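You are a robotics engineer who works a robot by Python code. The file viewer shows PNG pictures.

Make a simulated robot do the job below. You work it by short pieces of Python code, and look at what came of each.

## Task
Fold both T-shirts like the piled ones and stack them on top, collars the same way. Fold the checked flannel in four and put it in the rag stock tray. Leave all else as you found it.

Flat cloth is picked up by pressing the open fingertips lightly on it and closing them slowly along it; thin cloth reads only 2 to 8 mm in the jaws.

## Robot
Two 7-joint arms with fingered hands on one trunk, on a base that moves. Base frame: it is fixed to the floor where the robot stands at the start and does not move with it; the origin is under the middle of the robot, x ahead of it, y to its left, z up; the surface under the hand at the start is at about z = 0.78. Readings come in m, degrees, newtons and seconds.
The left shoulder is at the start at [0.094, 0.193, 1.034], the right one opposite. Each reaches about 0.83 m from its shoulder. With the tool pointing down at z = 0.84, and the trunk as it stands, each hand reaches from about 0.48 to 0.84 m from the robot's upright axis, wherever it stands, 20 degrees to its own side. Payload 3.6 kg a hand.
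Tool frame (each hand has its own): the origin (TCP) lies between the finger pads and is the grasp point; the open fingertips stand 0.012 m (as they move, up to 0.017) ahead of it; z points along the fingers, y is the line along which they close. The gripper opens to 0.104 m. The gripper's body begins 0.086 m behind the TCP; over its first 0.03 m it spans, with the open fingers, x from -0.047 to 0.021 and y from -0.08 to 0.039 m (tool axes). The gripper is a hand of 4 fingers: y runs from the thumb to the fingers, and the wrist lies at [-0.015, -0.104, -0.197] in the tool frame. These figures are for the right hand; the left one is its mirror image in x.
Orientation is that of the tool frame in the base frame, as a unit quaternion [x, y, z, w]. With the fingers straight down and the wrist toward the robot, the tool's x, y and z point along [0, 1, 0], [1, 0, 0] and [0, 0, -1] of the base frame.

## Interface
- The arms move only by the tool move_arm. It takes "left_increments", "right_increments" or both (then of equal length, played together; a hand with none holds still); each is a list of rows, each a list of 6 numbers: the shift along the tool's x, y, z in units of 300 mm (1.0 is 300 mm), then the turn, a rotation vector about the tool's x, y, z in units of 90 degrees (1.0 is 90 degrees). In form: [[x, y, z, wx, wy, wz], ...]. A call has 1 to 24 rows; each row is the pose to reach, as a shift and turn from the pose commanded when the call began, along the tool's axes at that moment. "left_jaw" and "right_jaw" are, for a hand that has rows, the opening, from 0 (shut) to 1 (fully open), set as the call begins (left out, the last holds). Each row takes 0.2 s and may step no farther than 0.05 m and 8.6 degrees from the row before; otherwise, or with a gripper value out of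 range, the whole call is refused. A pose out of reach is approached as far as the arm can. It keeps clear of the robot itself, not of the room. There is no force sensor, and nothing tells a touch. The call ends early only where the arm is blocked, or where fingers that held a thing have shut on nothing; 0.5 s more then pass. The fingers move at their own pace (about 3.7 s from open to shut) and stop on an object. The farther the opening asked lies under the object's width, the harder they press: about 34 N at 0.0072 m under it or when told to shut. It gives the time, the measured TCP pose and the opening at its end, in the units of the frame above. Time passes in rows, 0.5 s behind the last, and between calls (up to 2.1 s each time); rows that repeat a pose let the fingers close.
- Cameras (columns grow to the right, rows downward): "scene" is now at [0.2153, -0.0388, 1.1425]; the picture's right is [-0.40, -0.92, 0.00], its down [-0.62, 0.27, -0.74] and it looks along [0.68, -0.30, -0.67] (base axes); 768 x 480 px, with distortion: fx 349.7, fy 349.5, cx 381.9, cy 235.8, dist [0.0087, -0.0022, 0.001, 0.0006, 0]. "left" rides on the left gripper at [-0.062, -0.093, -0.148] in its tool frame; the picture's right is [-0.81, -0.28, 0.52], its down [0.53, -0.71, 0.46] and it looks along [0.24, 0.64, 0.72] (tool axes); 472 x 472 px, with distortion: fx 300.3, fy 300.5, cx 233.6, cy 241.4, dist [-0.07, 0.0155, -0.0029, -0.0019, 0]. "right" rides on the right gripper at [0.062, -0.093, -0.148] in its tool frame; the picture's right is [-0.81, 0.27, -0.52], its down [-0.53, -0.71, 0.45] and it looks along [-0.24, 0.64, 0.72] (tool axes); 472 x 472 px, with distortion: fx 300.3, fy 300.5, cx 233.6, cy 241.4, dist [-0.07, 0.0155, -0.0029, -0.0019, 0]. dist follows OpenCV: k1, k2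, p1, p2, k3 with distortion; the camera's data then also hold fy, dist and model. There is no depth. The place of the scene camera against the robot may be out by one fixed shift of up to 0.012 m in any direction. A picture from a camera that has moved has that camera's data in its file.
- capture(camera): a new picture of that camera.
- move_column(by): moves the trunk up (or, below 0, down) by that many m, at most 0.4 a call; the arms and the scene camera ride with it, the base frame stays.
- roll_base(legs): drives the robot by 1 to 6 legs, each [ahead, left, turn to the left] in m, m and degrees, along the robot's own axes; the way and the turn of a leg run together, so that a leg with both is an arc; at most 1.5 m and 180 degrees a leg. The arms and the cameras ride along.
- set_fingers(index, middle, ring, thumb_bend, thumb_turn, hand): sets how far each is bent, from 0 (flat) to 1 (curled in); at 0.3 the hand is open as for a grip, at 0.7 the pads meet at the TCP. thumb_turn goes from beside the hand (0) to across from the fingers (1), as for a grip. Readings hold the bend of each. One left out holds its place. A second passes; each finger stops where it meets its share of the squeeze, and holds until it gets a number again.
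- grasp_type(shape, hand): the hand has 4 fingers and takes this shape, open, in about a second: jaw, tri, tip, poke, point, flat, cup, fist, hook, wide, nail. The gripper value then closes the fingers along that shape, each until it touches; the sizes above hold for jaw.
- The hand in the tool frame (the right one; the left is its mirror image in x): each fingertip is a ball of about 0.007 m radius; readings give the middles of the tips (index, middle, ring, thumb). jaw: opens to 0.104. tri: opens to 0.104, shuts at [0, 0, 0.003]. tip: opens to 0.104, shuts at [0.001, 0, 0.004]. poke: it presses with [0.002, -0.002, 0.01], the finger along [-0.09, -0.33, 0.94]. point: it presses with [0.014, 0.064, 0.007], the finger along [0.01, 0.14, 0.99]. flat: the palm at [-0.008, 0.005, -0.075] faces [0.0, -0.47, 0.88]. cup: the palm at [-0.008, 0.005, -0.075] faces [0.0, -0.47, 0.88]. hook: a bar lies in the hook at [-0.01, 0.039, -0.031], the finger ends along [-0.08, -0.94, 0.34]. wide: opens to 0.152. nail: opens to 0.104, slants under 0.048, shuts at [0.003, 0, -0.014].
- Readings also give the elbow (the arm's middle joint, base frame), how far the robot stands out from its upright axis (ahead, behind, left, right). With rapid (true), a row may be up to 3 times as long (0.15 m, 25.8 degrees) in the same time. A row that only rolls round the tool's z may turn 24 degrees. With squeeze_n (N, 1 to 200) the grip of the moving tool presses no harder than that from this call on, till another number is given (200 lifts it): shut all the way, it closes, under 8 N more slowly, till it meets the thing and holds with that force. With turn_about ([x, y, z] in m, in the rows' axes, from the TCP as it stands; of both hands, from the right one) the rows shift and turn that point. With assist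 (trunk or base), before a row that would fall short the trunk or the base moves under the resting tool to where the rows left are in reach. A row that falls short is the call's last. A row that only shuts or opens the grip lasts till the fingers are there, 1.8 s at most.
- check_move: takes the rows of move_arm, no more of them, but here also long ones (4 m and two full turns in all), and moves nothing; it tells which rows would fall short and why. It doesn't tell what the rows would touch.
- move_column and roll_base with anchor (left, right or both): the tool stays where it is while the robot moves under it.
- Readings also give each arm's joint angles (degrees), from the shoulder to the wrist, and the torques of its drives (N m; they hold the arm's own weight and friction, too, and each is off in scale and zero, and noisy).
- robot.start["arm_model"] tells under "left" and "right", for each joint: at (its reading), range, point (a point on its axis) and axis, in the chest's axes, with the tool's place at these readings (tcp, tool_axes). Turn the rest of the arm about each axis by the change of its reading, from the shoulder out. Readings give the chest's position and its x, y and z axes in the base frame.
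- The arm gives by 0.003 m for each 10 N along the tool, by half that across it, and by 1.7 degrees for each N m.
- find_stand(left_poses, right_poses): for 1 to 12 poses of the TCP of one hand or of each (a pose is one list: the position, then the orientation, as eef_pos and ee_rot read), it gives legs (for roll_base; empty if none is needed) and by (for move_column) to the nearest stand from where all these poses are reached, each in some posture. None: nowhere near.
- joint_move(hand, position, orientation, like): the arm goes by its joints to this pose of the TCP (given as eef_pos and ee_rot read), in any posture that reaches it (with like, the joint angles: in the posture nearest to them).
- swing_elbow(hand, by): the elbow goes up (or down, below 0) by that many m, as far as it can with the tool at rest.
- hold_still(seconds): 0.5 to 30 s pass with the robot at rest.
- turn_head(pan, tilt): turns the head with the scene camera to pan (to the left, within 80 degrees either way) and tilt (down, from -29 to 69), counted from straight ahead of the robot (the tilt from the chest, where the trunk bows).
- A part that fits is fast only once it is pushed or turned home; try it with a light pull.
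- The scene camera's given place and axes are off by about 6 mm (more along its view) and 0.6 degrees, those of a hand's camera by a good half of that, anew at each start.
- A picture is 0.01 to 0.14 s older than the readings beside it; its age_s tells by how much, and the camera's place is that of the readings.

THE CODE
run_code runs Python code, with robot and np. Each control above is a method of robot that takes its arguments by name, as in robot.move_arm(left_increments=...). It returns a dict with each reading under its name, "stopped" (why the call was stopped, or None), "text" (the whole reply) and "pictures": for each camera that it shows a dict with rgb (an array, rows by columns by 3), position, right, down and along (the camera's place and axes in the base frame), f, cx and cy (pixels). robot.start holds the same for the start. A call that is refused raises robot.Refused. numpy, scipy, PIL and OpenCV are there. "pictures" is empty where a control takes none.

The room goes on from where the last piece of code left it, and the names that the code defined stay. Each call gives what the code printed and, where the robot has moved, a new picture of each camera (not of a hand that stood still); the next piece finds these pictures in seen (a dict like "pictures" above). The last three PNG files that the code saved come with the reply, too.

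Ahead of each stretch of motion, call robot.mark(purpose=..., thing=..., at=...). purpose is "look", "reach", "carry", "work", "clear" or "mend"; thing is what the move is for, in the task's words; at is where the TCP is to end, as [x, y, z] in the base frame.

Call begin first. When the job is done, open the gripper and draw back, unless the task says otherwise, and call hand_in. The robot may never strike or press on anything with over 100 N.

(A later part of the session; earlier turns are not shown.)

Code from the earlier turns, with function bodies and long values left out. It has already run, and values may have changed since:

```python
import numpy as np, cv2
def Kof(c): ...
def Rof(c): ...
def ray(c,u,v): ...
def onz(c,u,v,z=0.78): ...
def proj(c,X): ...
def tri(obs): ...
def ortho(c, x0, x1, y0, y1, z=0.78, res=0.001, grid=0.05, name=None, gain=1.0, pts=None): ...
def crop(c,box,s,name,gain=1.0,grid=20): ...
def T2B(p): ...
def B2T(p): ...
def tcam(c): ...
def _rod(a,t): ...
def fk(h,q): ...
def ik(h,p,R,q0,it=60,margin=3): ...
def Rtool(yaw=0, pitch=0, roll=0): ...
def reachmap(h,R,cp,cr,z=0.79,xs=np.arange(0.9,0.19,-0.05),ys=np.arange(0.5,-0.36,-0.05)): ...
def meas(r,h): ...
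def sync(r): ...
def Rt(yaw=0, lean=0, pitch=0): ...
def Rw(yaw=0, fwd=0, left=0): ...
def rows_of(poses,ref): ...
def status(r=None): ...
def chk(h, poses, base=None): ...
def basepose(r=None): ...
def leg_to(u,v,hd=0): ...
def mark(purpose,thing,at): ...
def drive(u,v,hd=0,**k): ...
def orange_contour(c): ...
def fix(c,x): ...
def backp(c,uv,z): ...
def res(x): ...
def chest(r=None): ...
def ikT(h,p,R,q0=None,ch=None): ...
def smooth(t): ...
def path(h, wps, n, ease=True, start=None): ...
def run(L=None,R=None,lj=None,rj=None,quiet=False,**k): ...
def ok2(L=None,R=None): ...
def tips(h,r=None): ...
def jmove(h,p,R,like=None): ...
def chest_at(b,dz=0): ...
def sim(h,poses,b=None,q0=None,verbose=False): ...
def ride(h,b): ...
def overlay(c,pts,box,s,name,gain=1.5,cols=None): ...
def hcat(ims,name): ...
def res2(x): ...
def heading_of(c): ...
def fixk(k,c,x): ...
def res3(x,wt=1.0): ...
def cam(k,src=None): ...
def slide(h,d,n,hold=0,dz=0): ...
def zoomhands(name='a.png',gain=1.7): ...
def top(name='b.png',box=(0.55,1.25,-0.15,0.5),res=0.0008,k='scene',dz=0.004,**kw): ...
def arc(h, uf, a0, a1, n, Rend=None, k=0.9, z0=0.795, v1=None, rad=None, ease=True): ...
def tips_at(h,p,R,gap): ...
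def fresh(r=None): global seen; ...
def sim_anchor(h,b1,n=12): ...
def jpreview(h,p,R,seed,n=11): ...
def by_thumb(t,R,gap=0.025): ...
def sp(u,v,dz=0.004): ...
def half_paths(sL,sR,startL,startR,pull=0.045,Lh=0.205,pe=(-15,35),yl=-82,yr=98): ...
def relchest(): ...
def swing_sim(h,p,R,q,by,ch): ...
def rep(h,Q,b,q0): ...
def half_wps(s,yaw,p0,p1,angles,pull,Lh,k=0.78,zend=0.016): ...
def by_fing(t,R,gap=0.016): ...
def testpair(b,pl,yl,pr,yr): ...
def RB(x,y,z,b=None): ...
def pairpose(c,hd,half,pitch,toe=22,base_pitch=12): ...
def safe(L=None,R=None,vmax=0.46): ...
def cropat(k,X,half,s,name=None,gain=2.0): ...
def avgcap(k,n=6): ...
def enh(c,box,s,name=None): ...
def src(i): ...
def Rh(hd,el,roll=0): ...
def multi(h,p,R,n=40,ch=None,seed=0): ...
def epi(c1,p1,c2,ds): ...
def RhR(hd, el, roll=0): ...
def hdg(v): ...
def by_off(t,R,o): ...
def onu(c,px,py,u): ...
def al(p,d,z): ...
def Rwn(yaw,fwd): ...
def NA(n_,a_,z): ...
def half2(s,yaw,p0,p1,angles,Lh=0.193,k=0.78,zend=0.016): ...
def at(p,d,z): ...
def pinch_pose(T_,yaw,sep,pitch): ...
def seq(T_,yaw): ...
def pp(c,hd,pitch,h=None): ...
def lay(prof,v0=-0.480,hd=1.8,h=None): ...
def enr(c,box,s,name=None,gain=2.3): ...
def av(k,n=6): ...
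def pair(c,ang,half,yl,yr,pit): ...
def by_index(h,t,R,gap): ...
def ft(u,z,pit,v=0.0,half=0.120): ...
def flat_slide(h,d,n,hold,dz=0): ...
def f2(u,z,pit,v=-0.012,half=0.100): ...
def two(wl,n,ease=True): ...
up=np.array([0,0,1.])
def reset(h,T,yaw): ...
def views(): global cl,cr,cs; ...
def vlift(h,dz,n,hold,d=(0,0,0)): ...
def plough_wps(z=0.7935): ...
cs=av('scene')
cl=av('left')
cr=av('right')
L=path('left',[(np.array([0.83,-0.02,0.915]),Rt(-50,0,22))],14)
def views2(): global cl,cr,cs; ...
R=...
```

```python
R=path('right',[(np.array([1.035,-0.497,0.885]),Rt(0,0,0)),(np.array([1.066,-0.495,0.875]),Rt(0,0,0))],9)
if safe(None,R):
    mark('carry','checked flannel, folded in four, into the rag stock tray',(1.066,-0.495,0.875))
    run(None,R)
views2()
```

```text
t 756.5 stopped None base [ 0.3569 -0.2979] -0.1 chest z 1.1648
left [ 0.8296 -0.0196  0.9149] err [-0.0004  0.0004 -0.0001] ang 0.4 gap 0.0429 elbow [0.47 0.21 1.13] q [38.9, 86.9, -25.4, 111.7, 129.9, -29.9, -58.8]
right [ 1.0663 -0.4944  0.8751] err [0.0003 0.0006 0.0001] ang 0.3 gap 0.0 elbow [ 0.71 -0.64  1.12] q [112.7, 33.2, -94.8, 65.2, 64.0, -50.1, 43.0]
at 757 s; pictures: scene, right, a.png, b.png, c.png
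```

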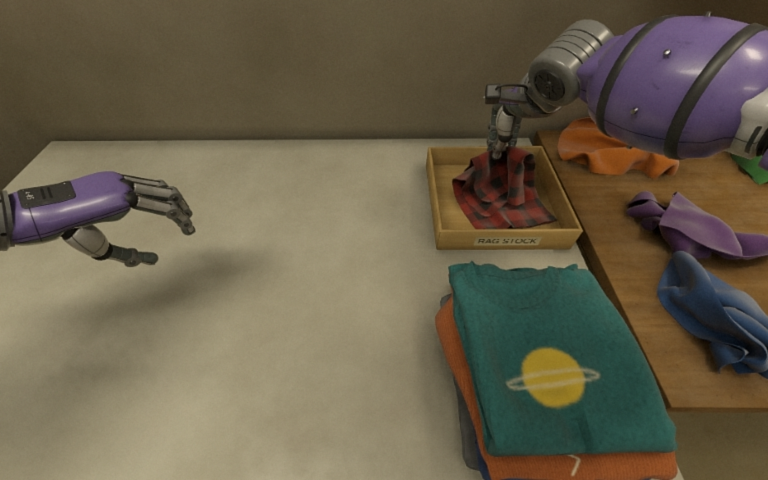

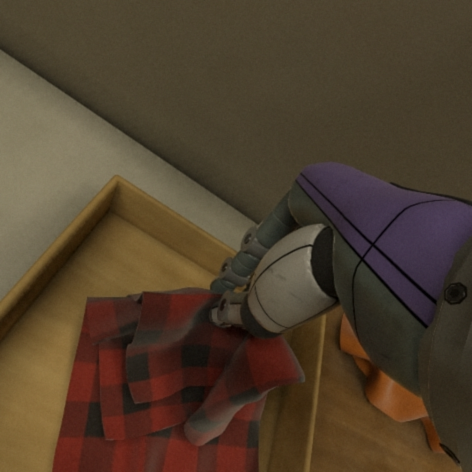

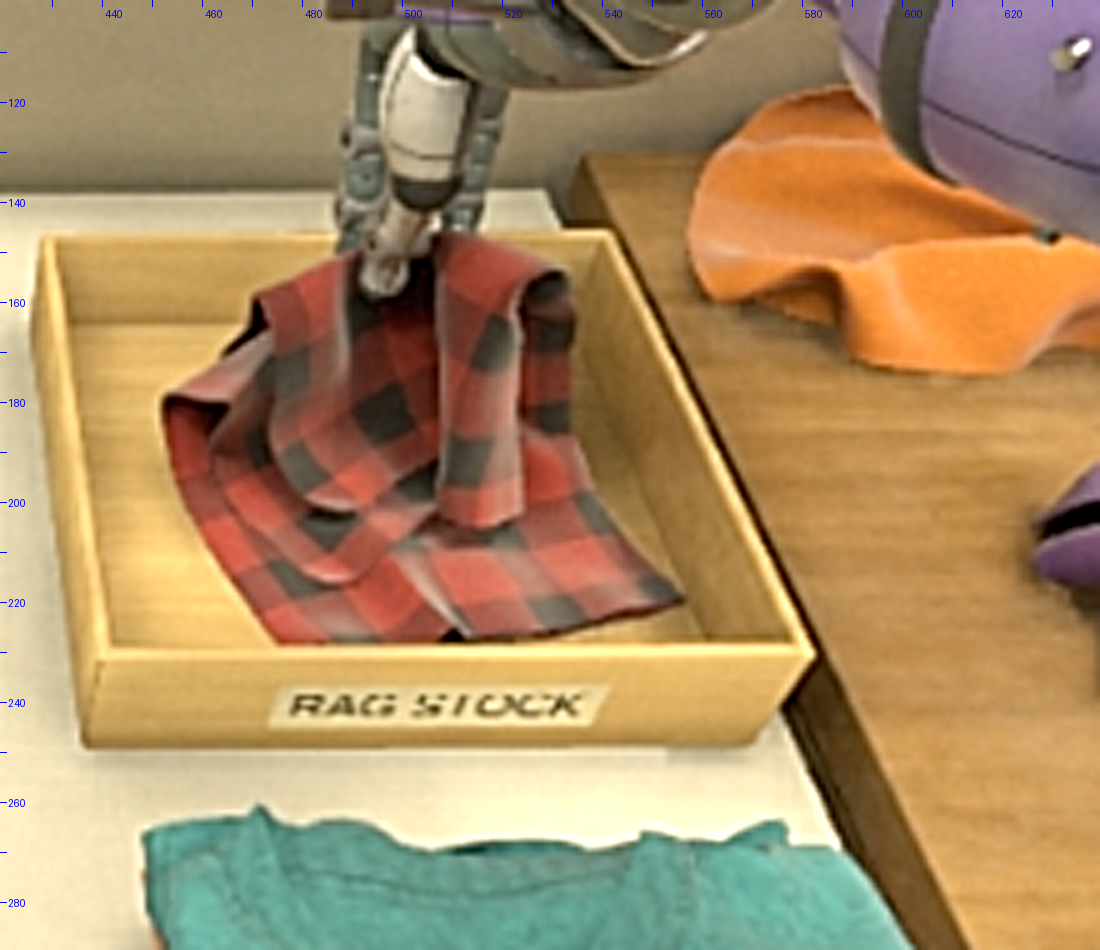

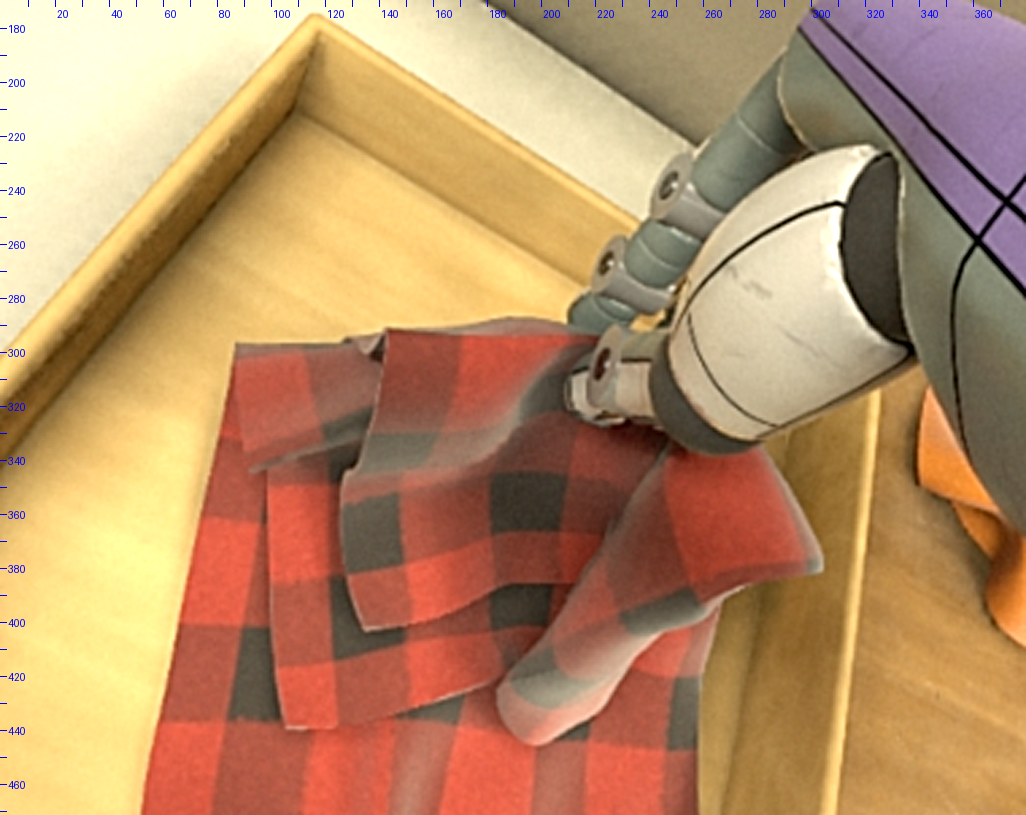

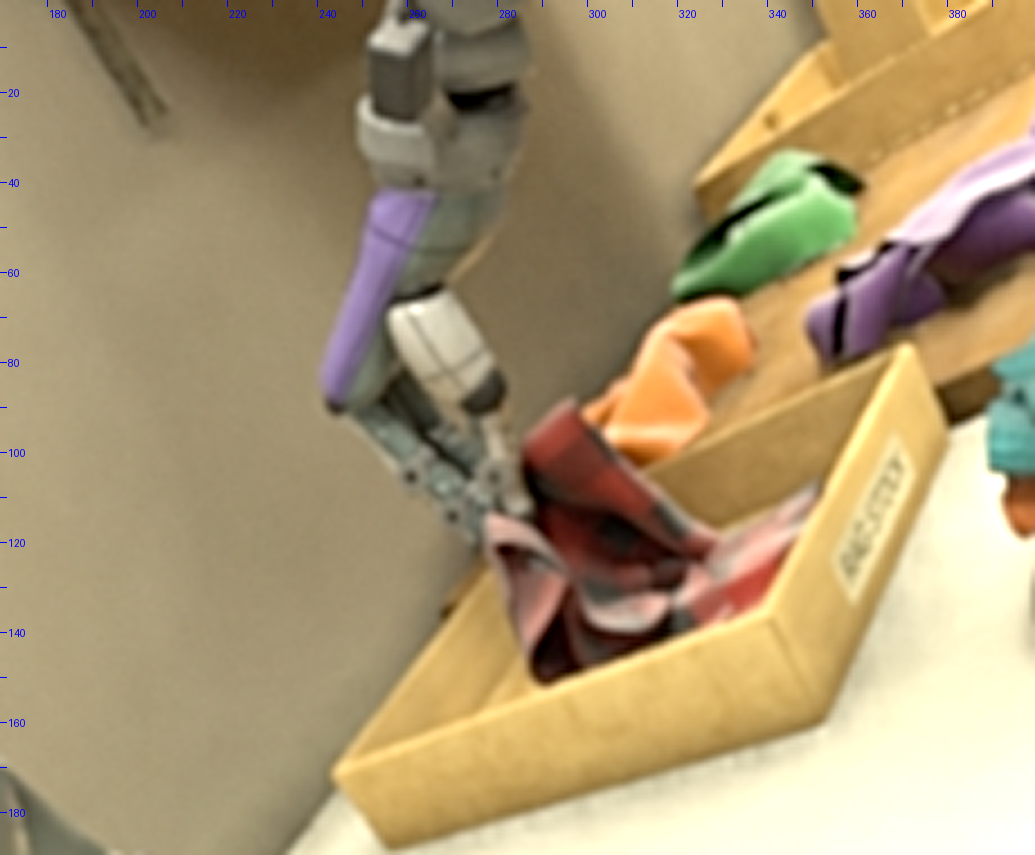

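```python
for p in [(556,219),(530,225),(510,226),(475,228),(460,207),(537,195)]: print(p,onz(cs,*p,0.792).round(4))
print('short R',tri([(cs,514,205),(cr,195,445)]),'short L3',tri([(cs,487,216),(cr,105,439)]),'short L4',tri([(cs,487,201),(cr,135,403)]))
ortho(cr,0.90,1.15,-0.63,-0.37,z=0.793,res=0.0003,gain=2.2,name='a.png')
```

```text
(556, 219) [ 0.9746 -0.6043  0.792 ]
(530, 225) [ 0.9608 -0.5542  0.792 ]
(510, 226) [ 0.9588 -0.5184  0.792 ]
(475, 228) [ 0.9547 -0.456   0.792 ]
(460, 207) [ 1.0063 -0.4372  0.792 ]
(537, 195) [ 1.0365 -0.5881  0.792 ]
short R (array([ 0.9931, -0.5293,  0.8099]), [0.0006, 0.0006]) short L3 (array([ 0.9777, -0.4778,  0.7981]), [0.0023, 0.0023]) short L4 (array([ 1.0014, -0.481 ,  0.8121]), [0.0007, 0.0007])
at 757 s; pictures: a.png
```

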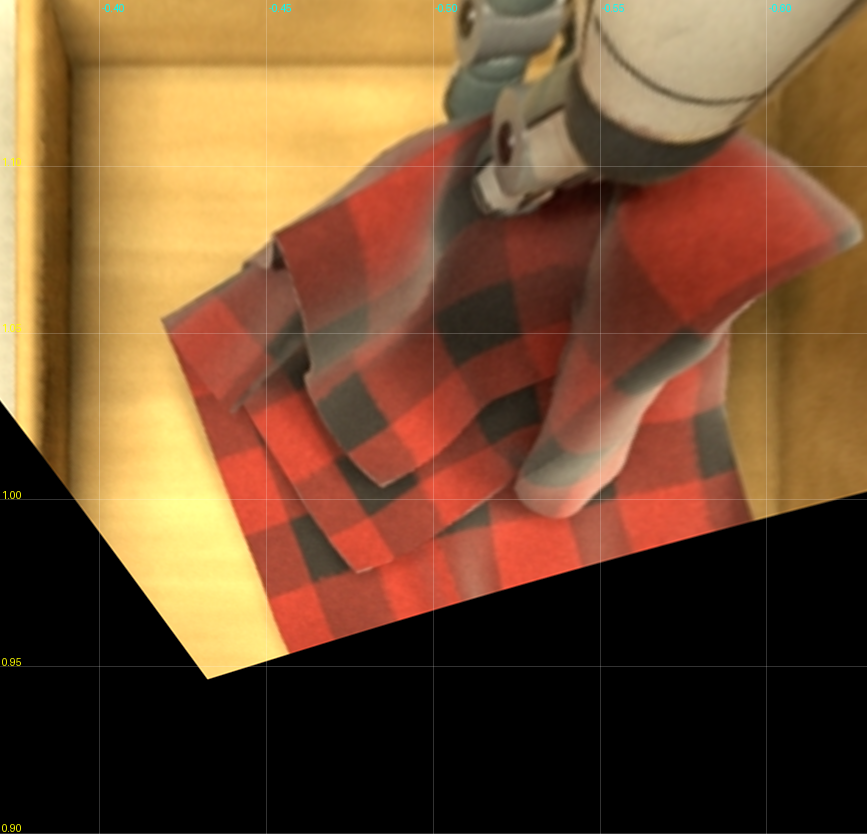

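```python
R=path('right',[(np.array([1.066,-0.497,0.852]),Rt(9,1,0)),(np.array([1.065,-0.499,0.828]),Rt(17,2,0))],8)
if safe(None,R):
    mark('carry','checked flannel, folded in four: set it down in the rag stock tray',(1.065,-0.499,0.828))
    run(None,R)
views2()
ortho(cr,0.90,1.15,-0.63,-0.37,z=0.797,res=0.0003,gain=2.2,name='c.png')
```

```text
t 758.7 stopped None base [ 0.3569 -0.2979] -0.1 chest z 1.1648
left [ 0.8296 -0.0196  0.9149] err [-0.0004  0.0004 -0.0001] ang 0.4 gap 0.0429 elbow [0.47 0.21 1.13] q [38.9, 86.8, -25.4, 111.7, 130.0, -29.9, -58.8]
right [ 1.0654 -0.4988  0.8286] err [0.0004 0.0002 0.0006] ang 0.3 gap 0.0 elbow [ 0.7  -0.63  1.09] q [105.3, 32.5, -89.3, 55.0, 81.3, -40.6, 8.2]
at 759 s; pictures: scene, right, a.png, b.png, c.png
```

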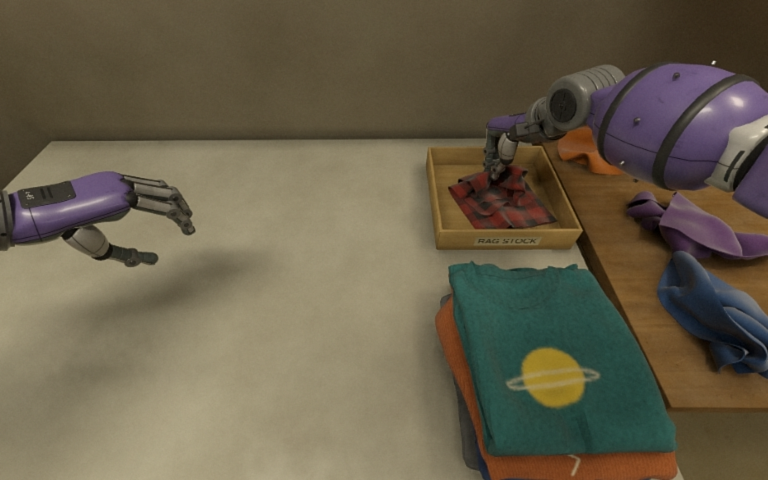

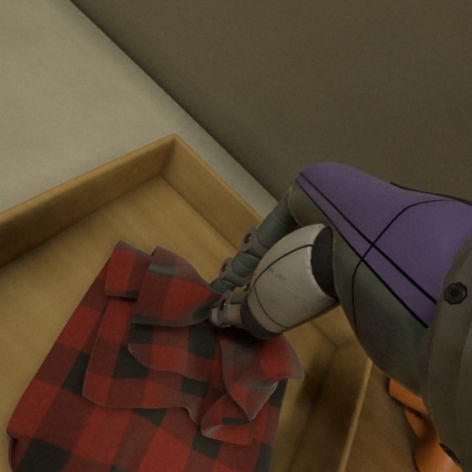

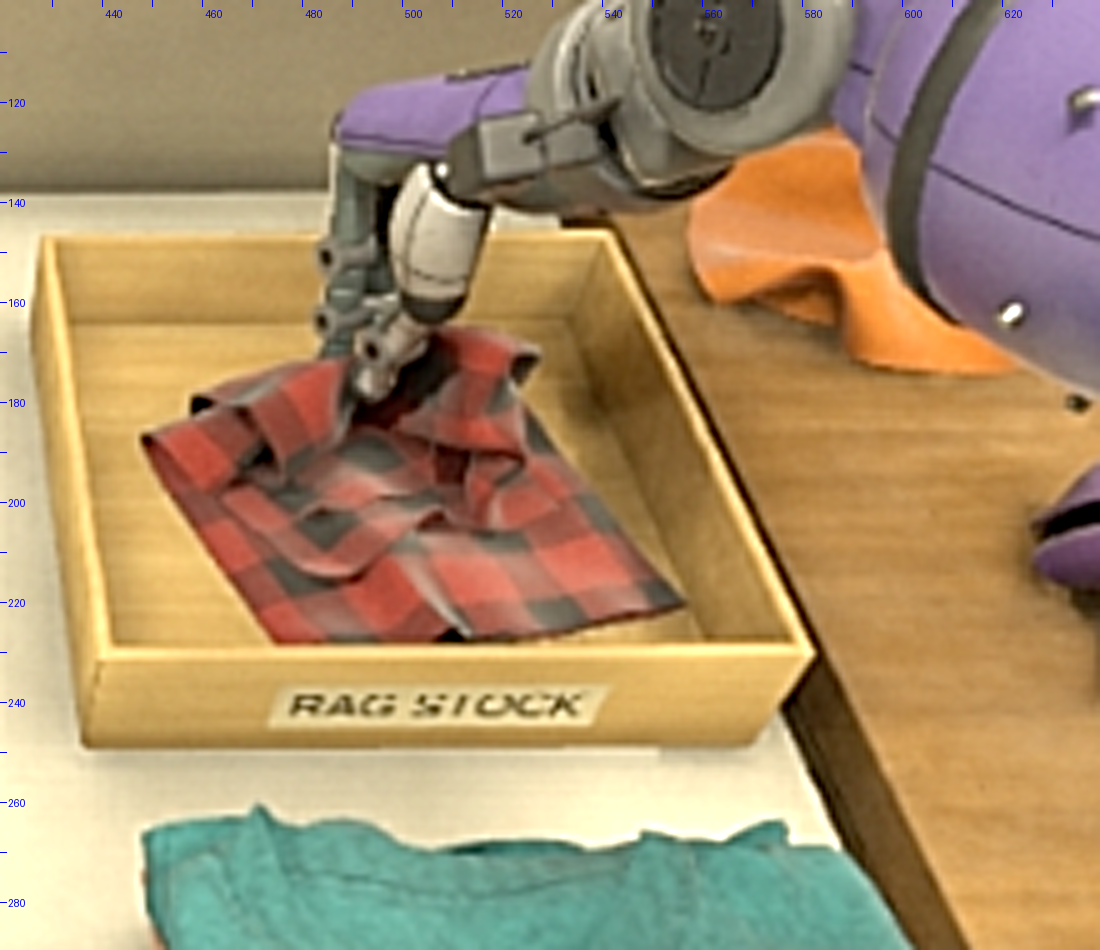

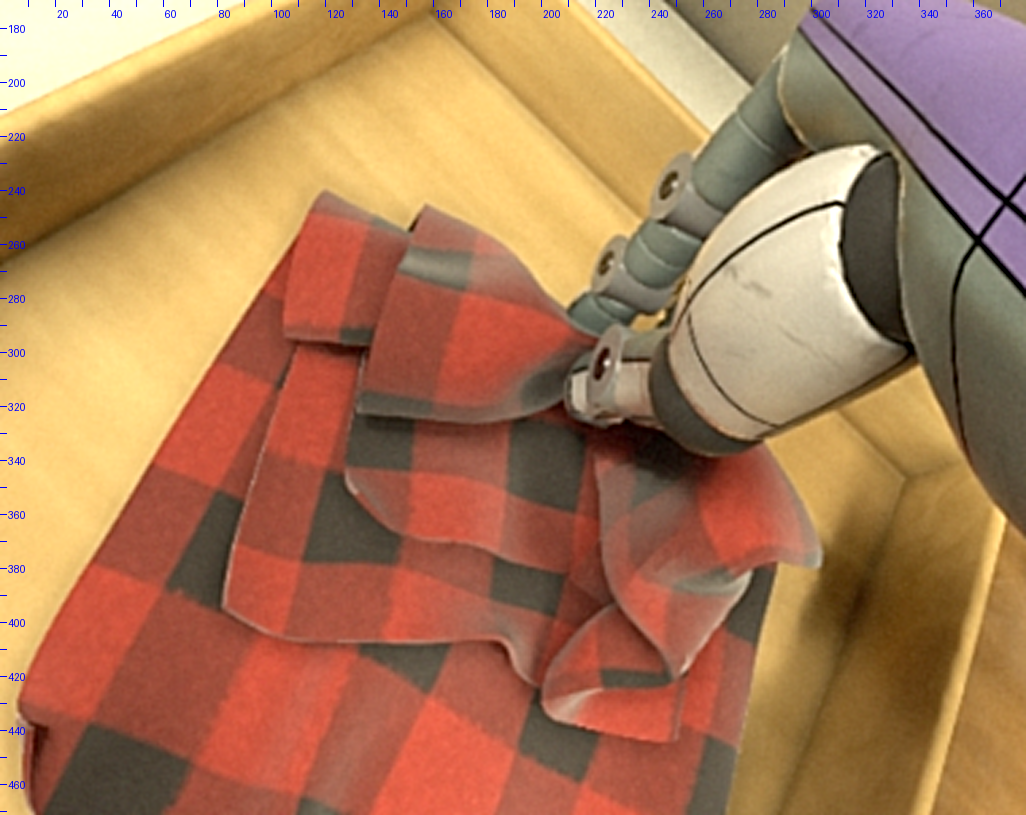

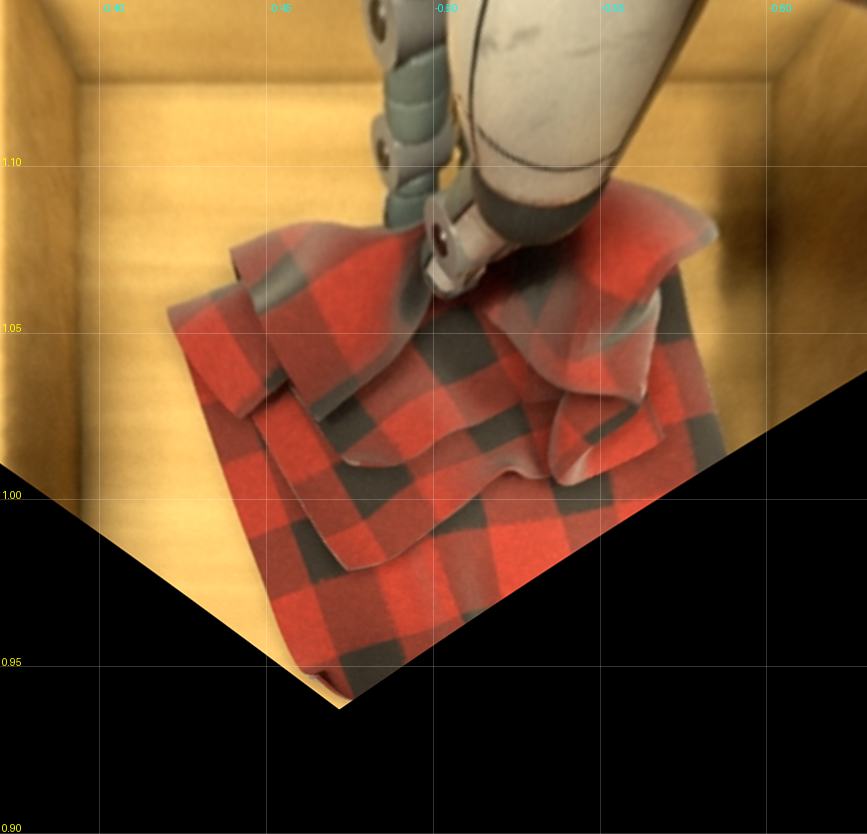

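```python
AX=np.array([np.cos(np.radians(17)),np.sin(np.radians(17)),0]); P0=np.array([1.065,-0.499,0]); S0=0.872
def sp(s,z,lat=0.0): return P0+AX*(s-S0)+np.array([-AX[1],AX[0],0])*lat+z*up
R=path('right',[(sp(0.856,0.873),Rt(17,1,2)),(sp(0.828,0.912),Rt(17,0,4)),(sp(0.800,0.925),Rt(17,0,6))],12)
if safe(None,R):
    mark('mend','checked flannel: lay the upper half again, edge on edge',sp(0.80,0.925))
    run(None,R)
views2()
```

```text
t 761.5 stopped None base [ 0.3569 -0.2979] -0.1 chest z 1.1641
left [ 0.8296 -0.0197  0.9147] err [-0.0004  0.0003 -0.0003] ang 0.3 gap 0.0429 elbow [0.46 0.21 1.13] q [38.4, 87.2, -25.3, 111.9, 131.1, -29.2, -60.1]
right [ 0.9958 -0.52    0.9252] err [-0.0003  0.      0.0002] ang 0.2 gap 0.0 elbow [ 0.64 -0.72  1.14] q [115.4, 53.7, -92.5, 91.9, 67.2, -45.5, 30.5]
at 762 s; pictures: scene, right, a.png, b.png, c.png
```

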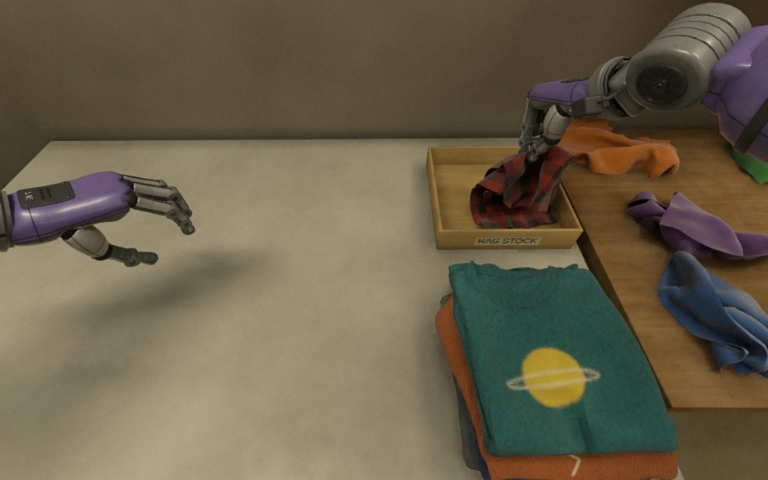

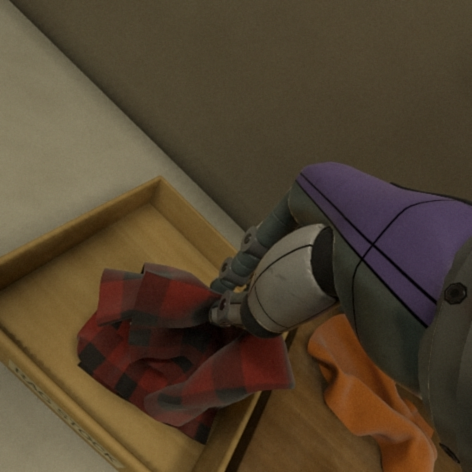

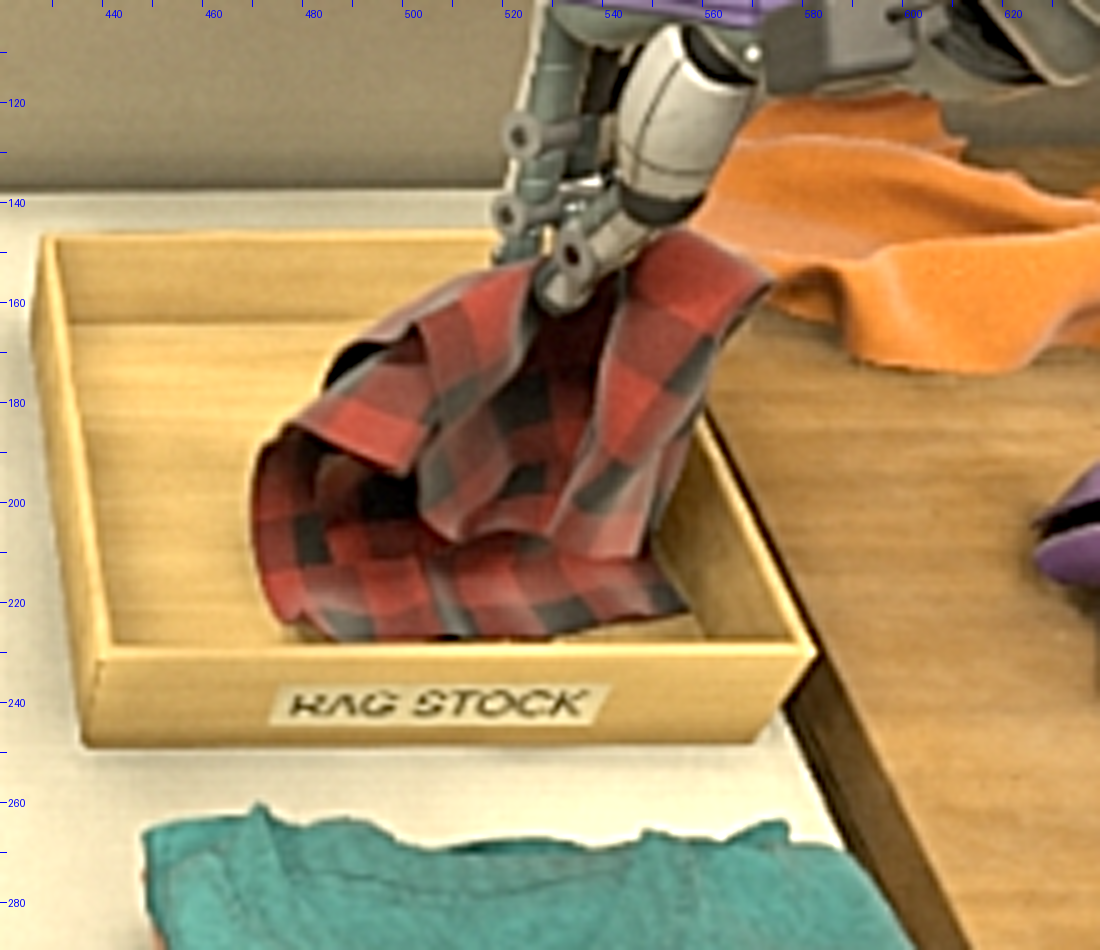

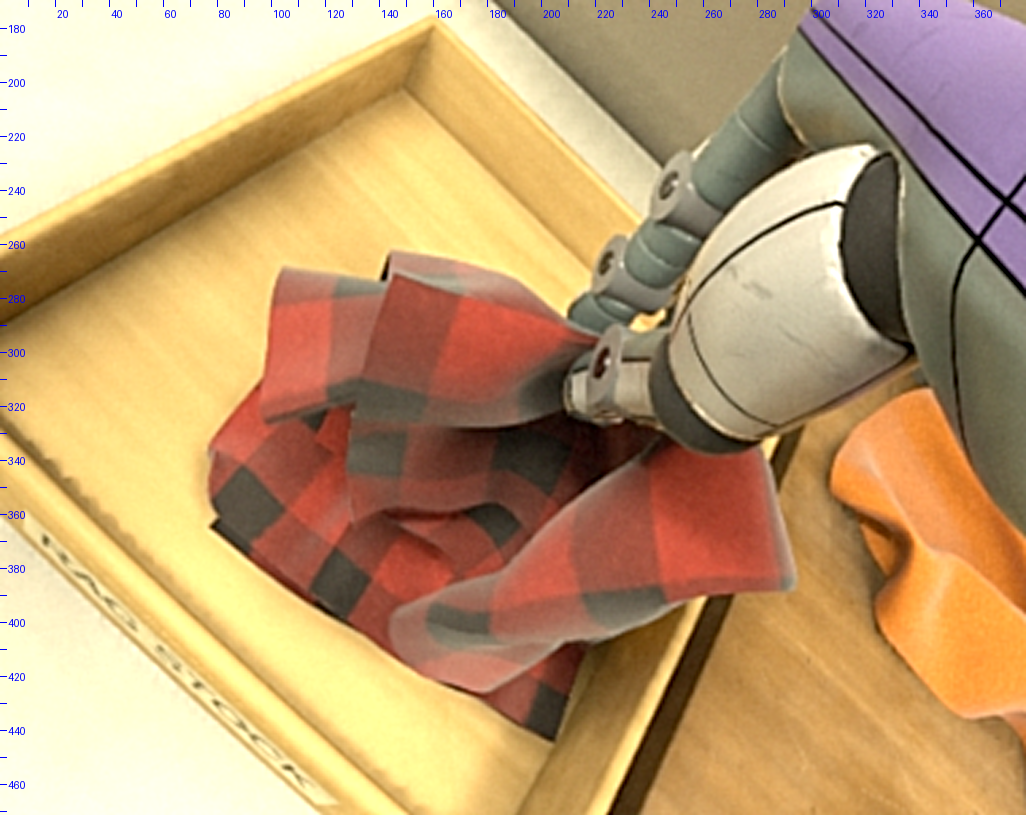

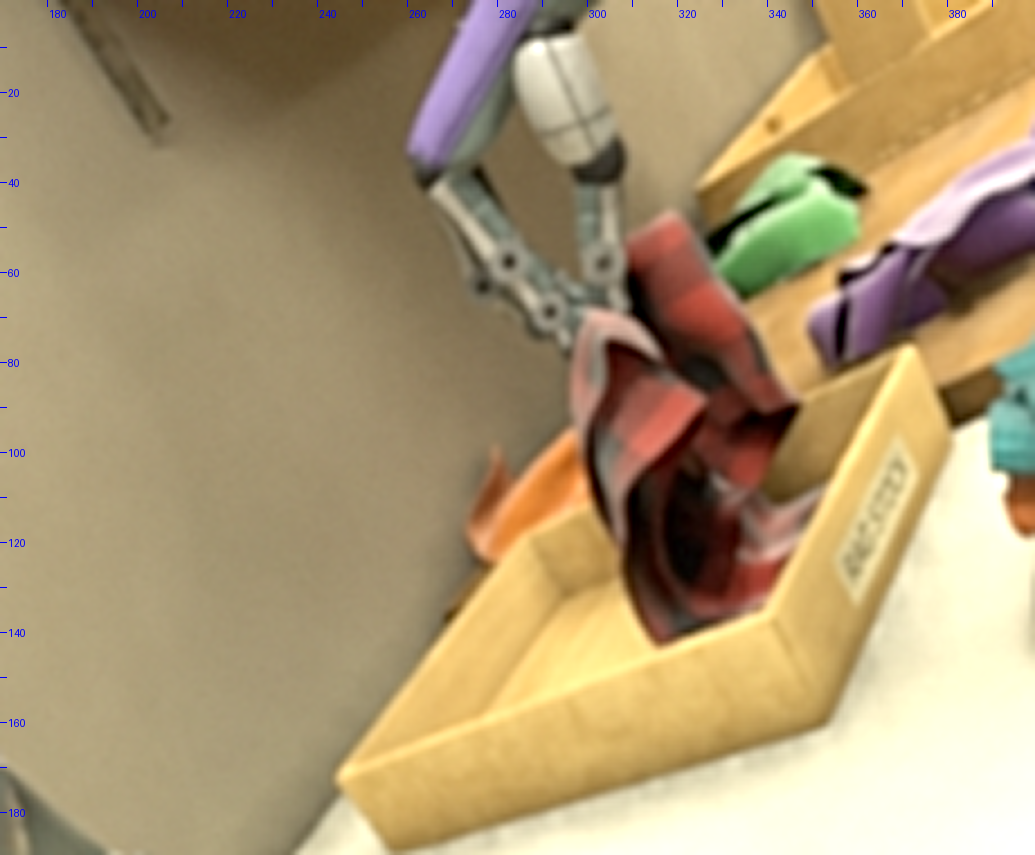

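```python
enr(cs,(460,160,570,240),9,'a.png',gain=2.6); enr(cr,(65,290,230,450),6,'b.png',gain=2.6)
def S(X): return round(float(X[0]*AX[0]+X[1]*AX[1]),4)
for n,a,b in [('L4 corner',(510,208),(130,362)),('L3 corner?',(490,212),(118,338)),('R corner',(547,211),(178,426)),('R flute',(531,210),(144,405)),('low R',(557,222),(204,444)),('low L',(487,228),(77,364)),('L3 pleat',(500,194),(97,325))]:
    X,e=tri([(cs,*a),(cr,*b)]); print(n,X.round(4),e,S(X))
print(S(onz(cr,77,364,0.79)),onz(cr,77,364,0.79),S(onz(cr,140,405,0.79)),S(onz(cr,204,444,0.79)))
```

```text
L4 corner [ 0.9601 -0.5057  0.8364] [0.0005, 0.0005] 0.7703
L3 corner? [ 0.9812 -0.4854  0.8034] [0.0008, 0.0008] 0.7964
R corner [ 0.9485 -0.5615  0.8407] [0.001, 0.001] 0.7429
R flute [ 0.9404 -0.5303  0.8517] [0.0004, 0.0004] 0.7442
low R [ 0.9697 -0.6056  0.7889] [0.0003, 0.0003] 0.7503
low L [ 0.9472 -0.476   0.798 ] [0.0023, 0.0023] 0.7667
L3 pleat [ 0.9444 -0.4737  0.8839] [0.0004, 0.0004] 0.7646
0.7669 [ 0.9479 -0.4775  0.79  ] 0.7585 0.7498
at 762 s; pictures: a.png, b.png
```

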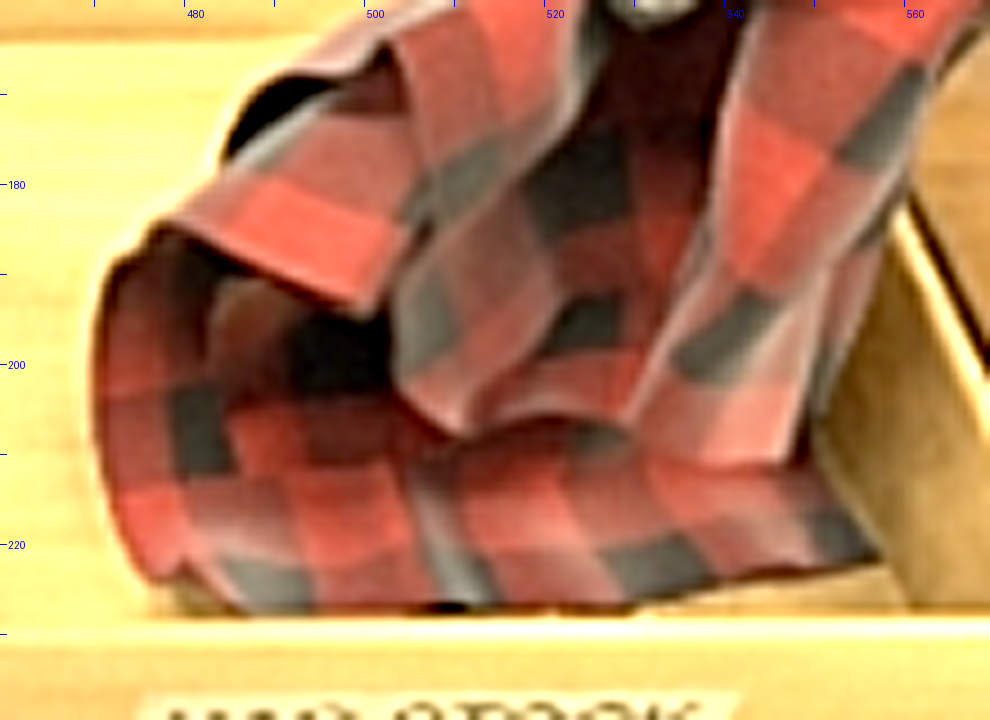

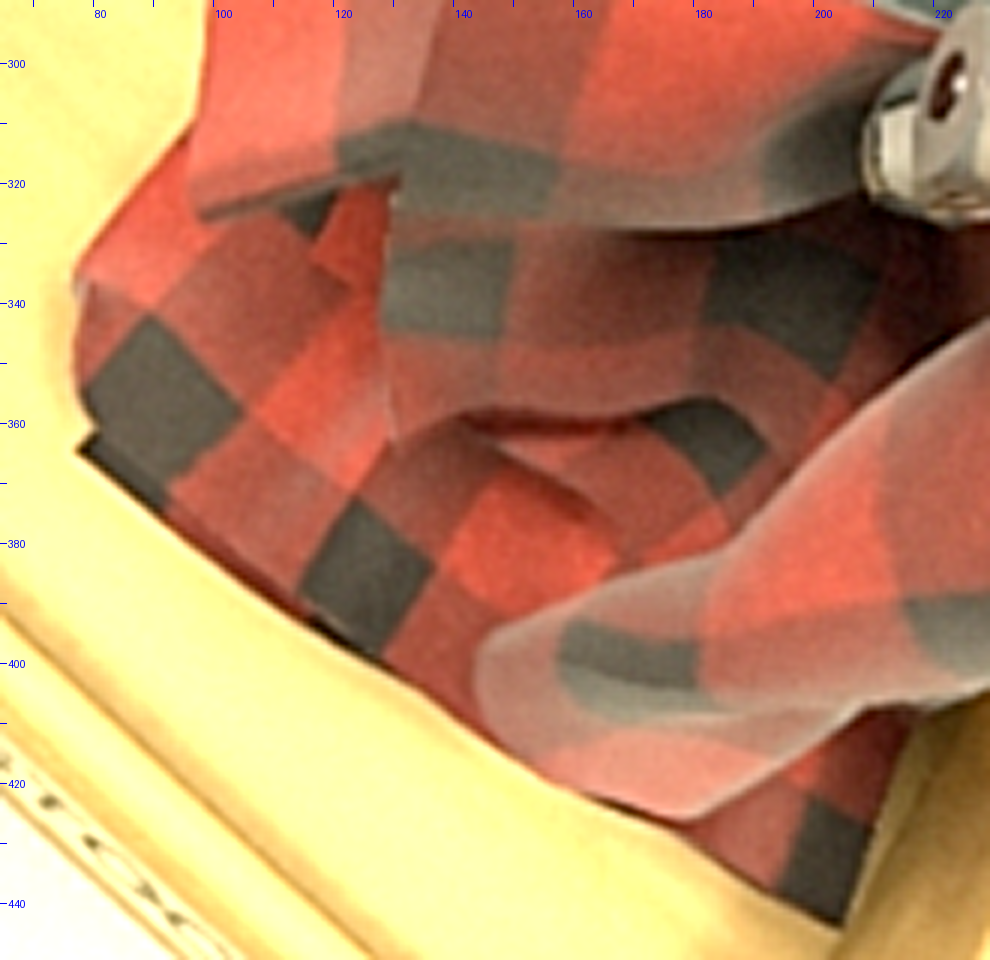

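```python
R=path('right',[(sp(0.780,0.929),Rt(15,0,7)),(sp(0.762,0.928),Rt(13,0,8))],6)
if safe(None,R):
    mark('mend','checked flannel: lay the upper half again, edge on edge',sp(0.762,0.928))
    run(None,R)
views2()
enr(cs,(460,160,590,250),8,'a.png',gain=2.6); enr(cr,(65,260,260,450),5,'b.png',gain=2.6)
```

```text
t 763.8 stopped None base [ 0.3569 -0.2979] -0.1 chest z 1.1641
left [ 0.8297 -0.0197  0.9146] err [-0.0003  0.0003 -0.0004] ang 0.3 gap 0.0429 elbow [0.46 0.21 1.13] q [38.4, 87.2, -25.3, 111.9, 131.0, -29.2, -60.0]
right [ 0.9596 -0.5315  0.9279] err [-0.0002 -0.0004 -0.0001] ang 0.2 gap 0.0 elbow [ 0.61 -0.75  1.14] q [113.9, 61.1, -91.4, 103.8, 57.9, -47.6, 41.8]
at 764 s; pictures: scene, right, c.png, a.png, b.png
```

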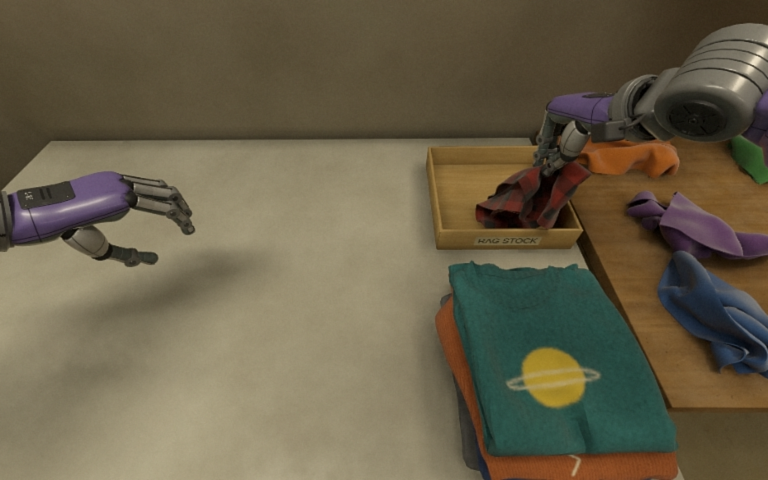

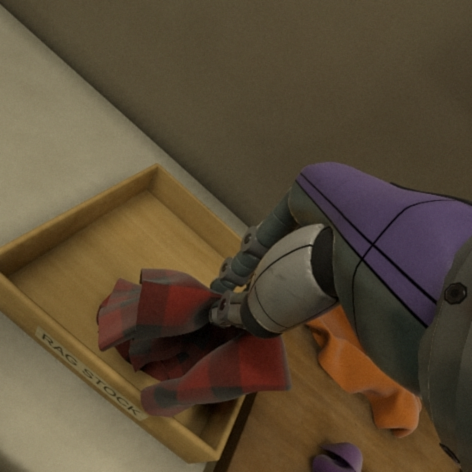

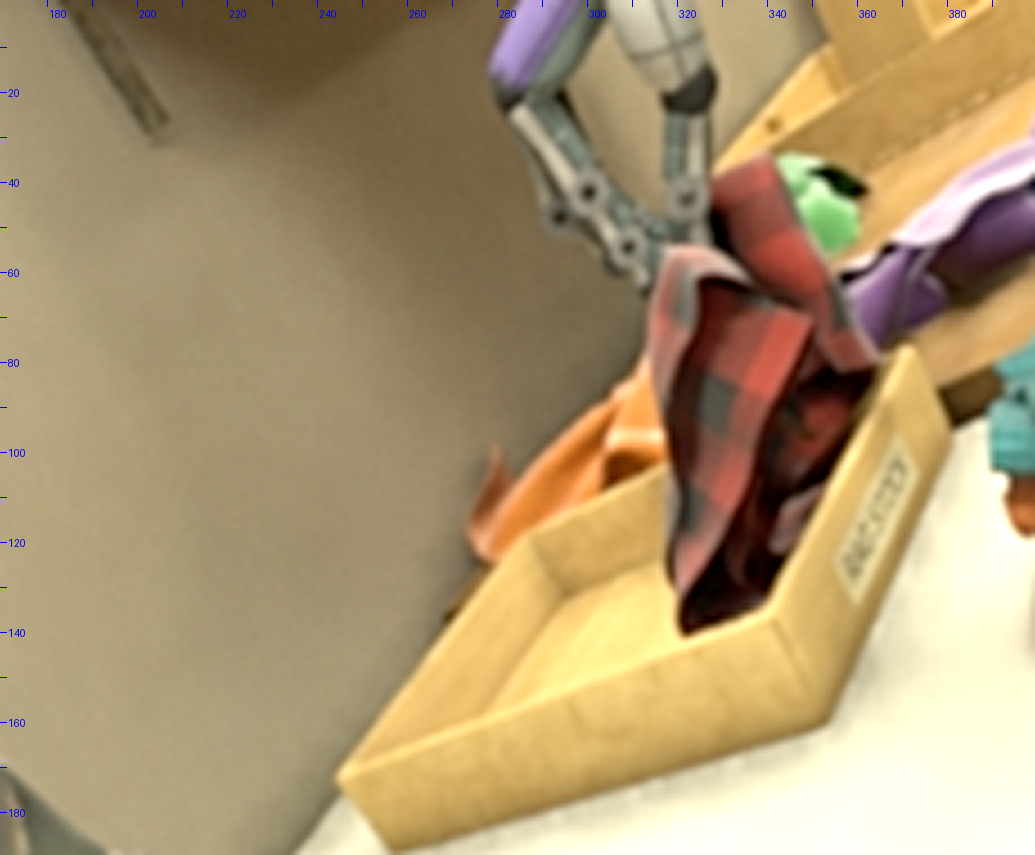

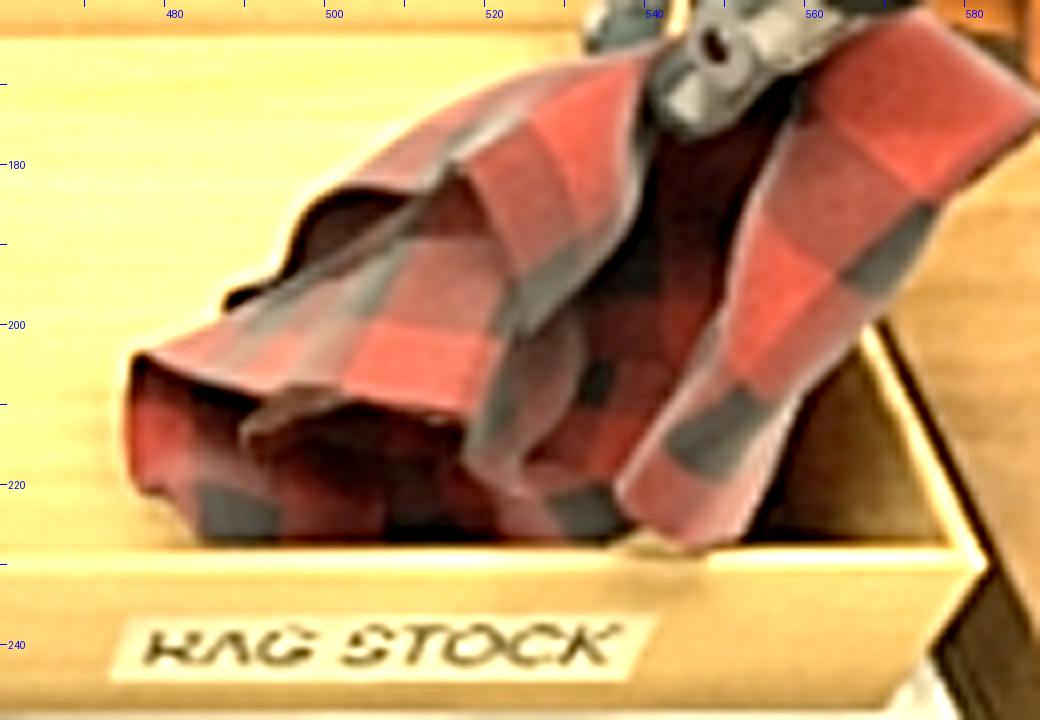

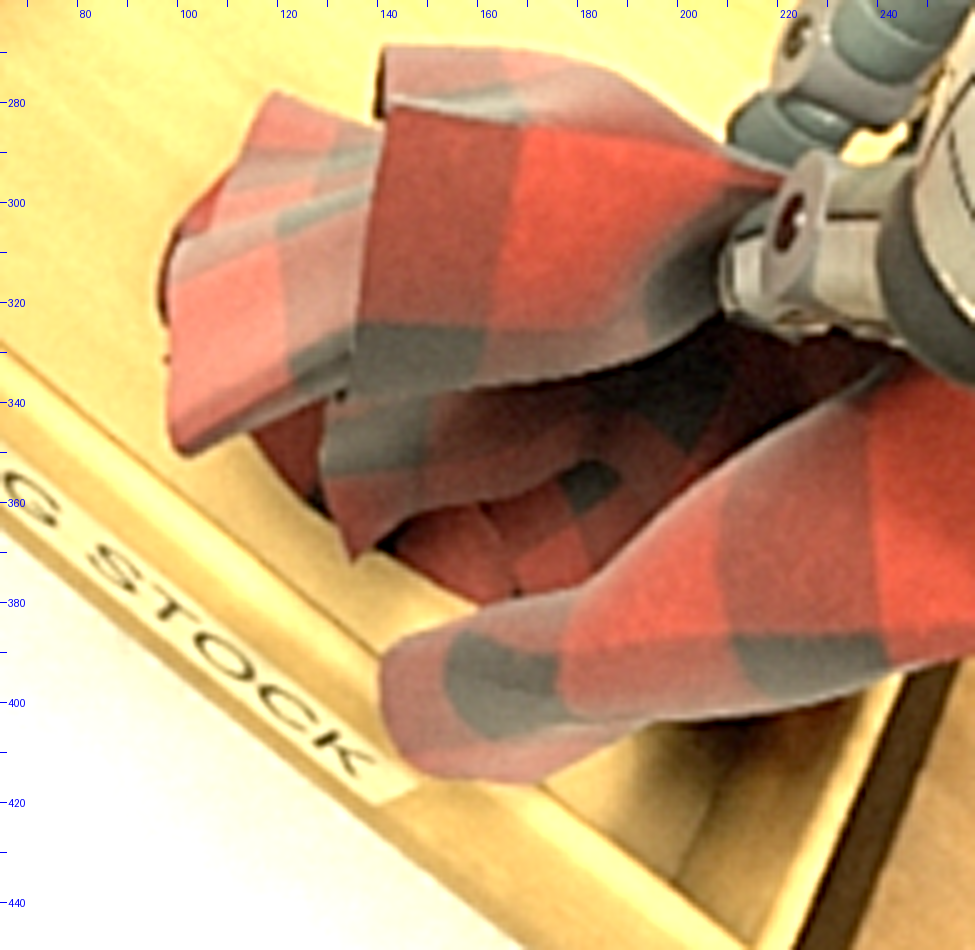

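```python
R=path('right',[(sp(0.785,0.930),Rt(13,0,8)),(sp(0.808,0.918),Rt(13,0,8)),(sp(0.820,0.890),Rt(13,0,8))],9)
if safe(None,R):
    mark('carry','checked flannel: lay the upper half edge on edge in the tray',sp(0.82,0.89))
    run(None,R)
views2()
enr(cs,(440,150,580,245),7.5,'a.png',gain=2.6); enr(cr,(40,250,300,472),4,'b.png',gain=2.6)
```

```text
t 766.6 stopped None base [ 0.3569 -0.2979] -0.1 chest z 1.1648
left [ 0.8298 -0.0196  0.9146] err [-0.0002  0.0004 -0.0004] ang 0.2 gap 0.0429 elbow [0.46 0.21 1.13] q [38.4, 87.1, -25.4, 111.8, 130.9, -29.2, -60.0]
right [ 1.0152 -0.5141  0.8902] err [-0.0001  0.0001  0.0002] ang 0.3 gap 0.0 elbow [ 0.65 -0.71  1.12] q [110.5, 50.2, -92.6, 88.2, 57.1, -41.8, 39.9]
at 767 s; pictures: scene, right, c.png, a.png, b.png
```

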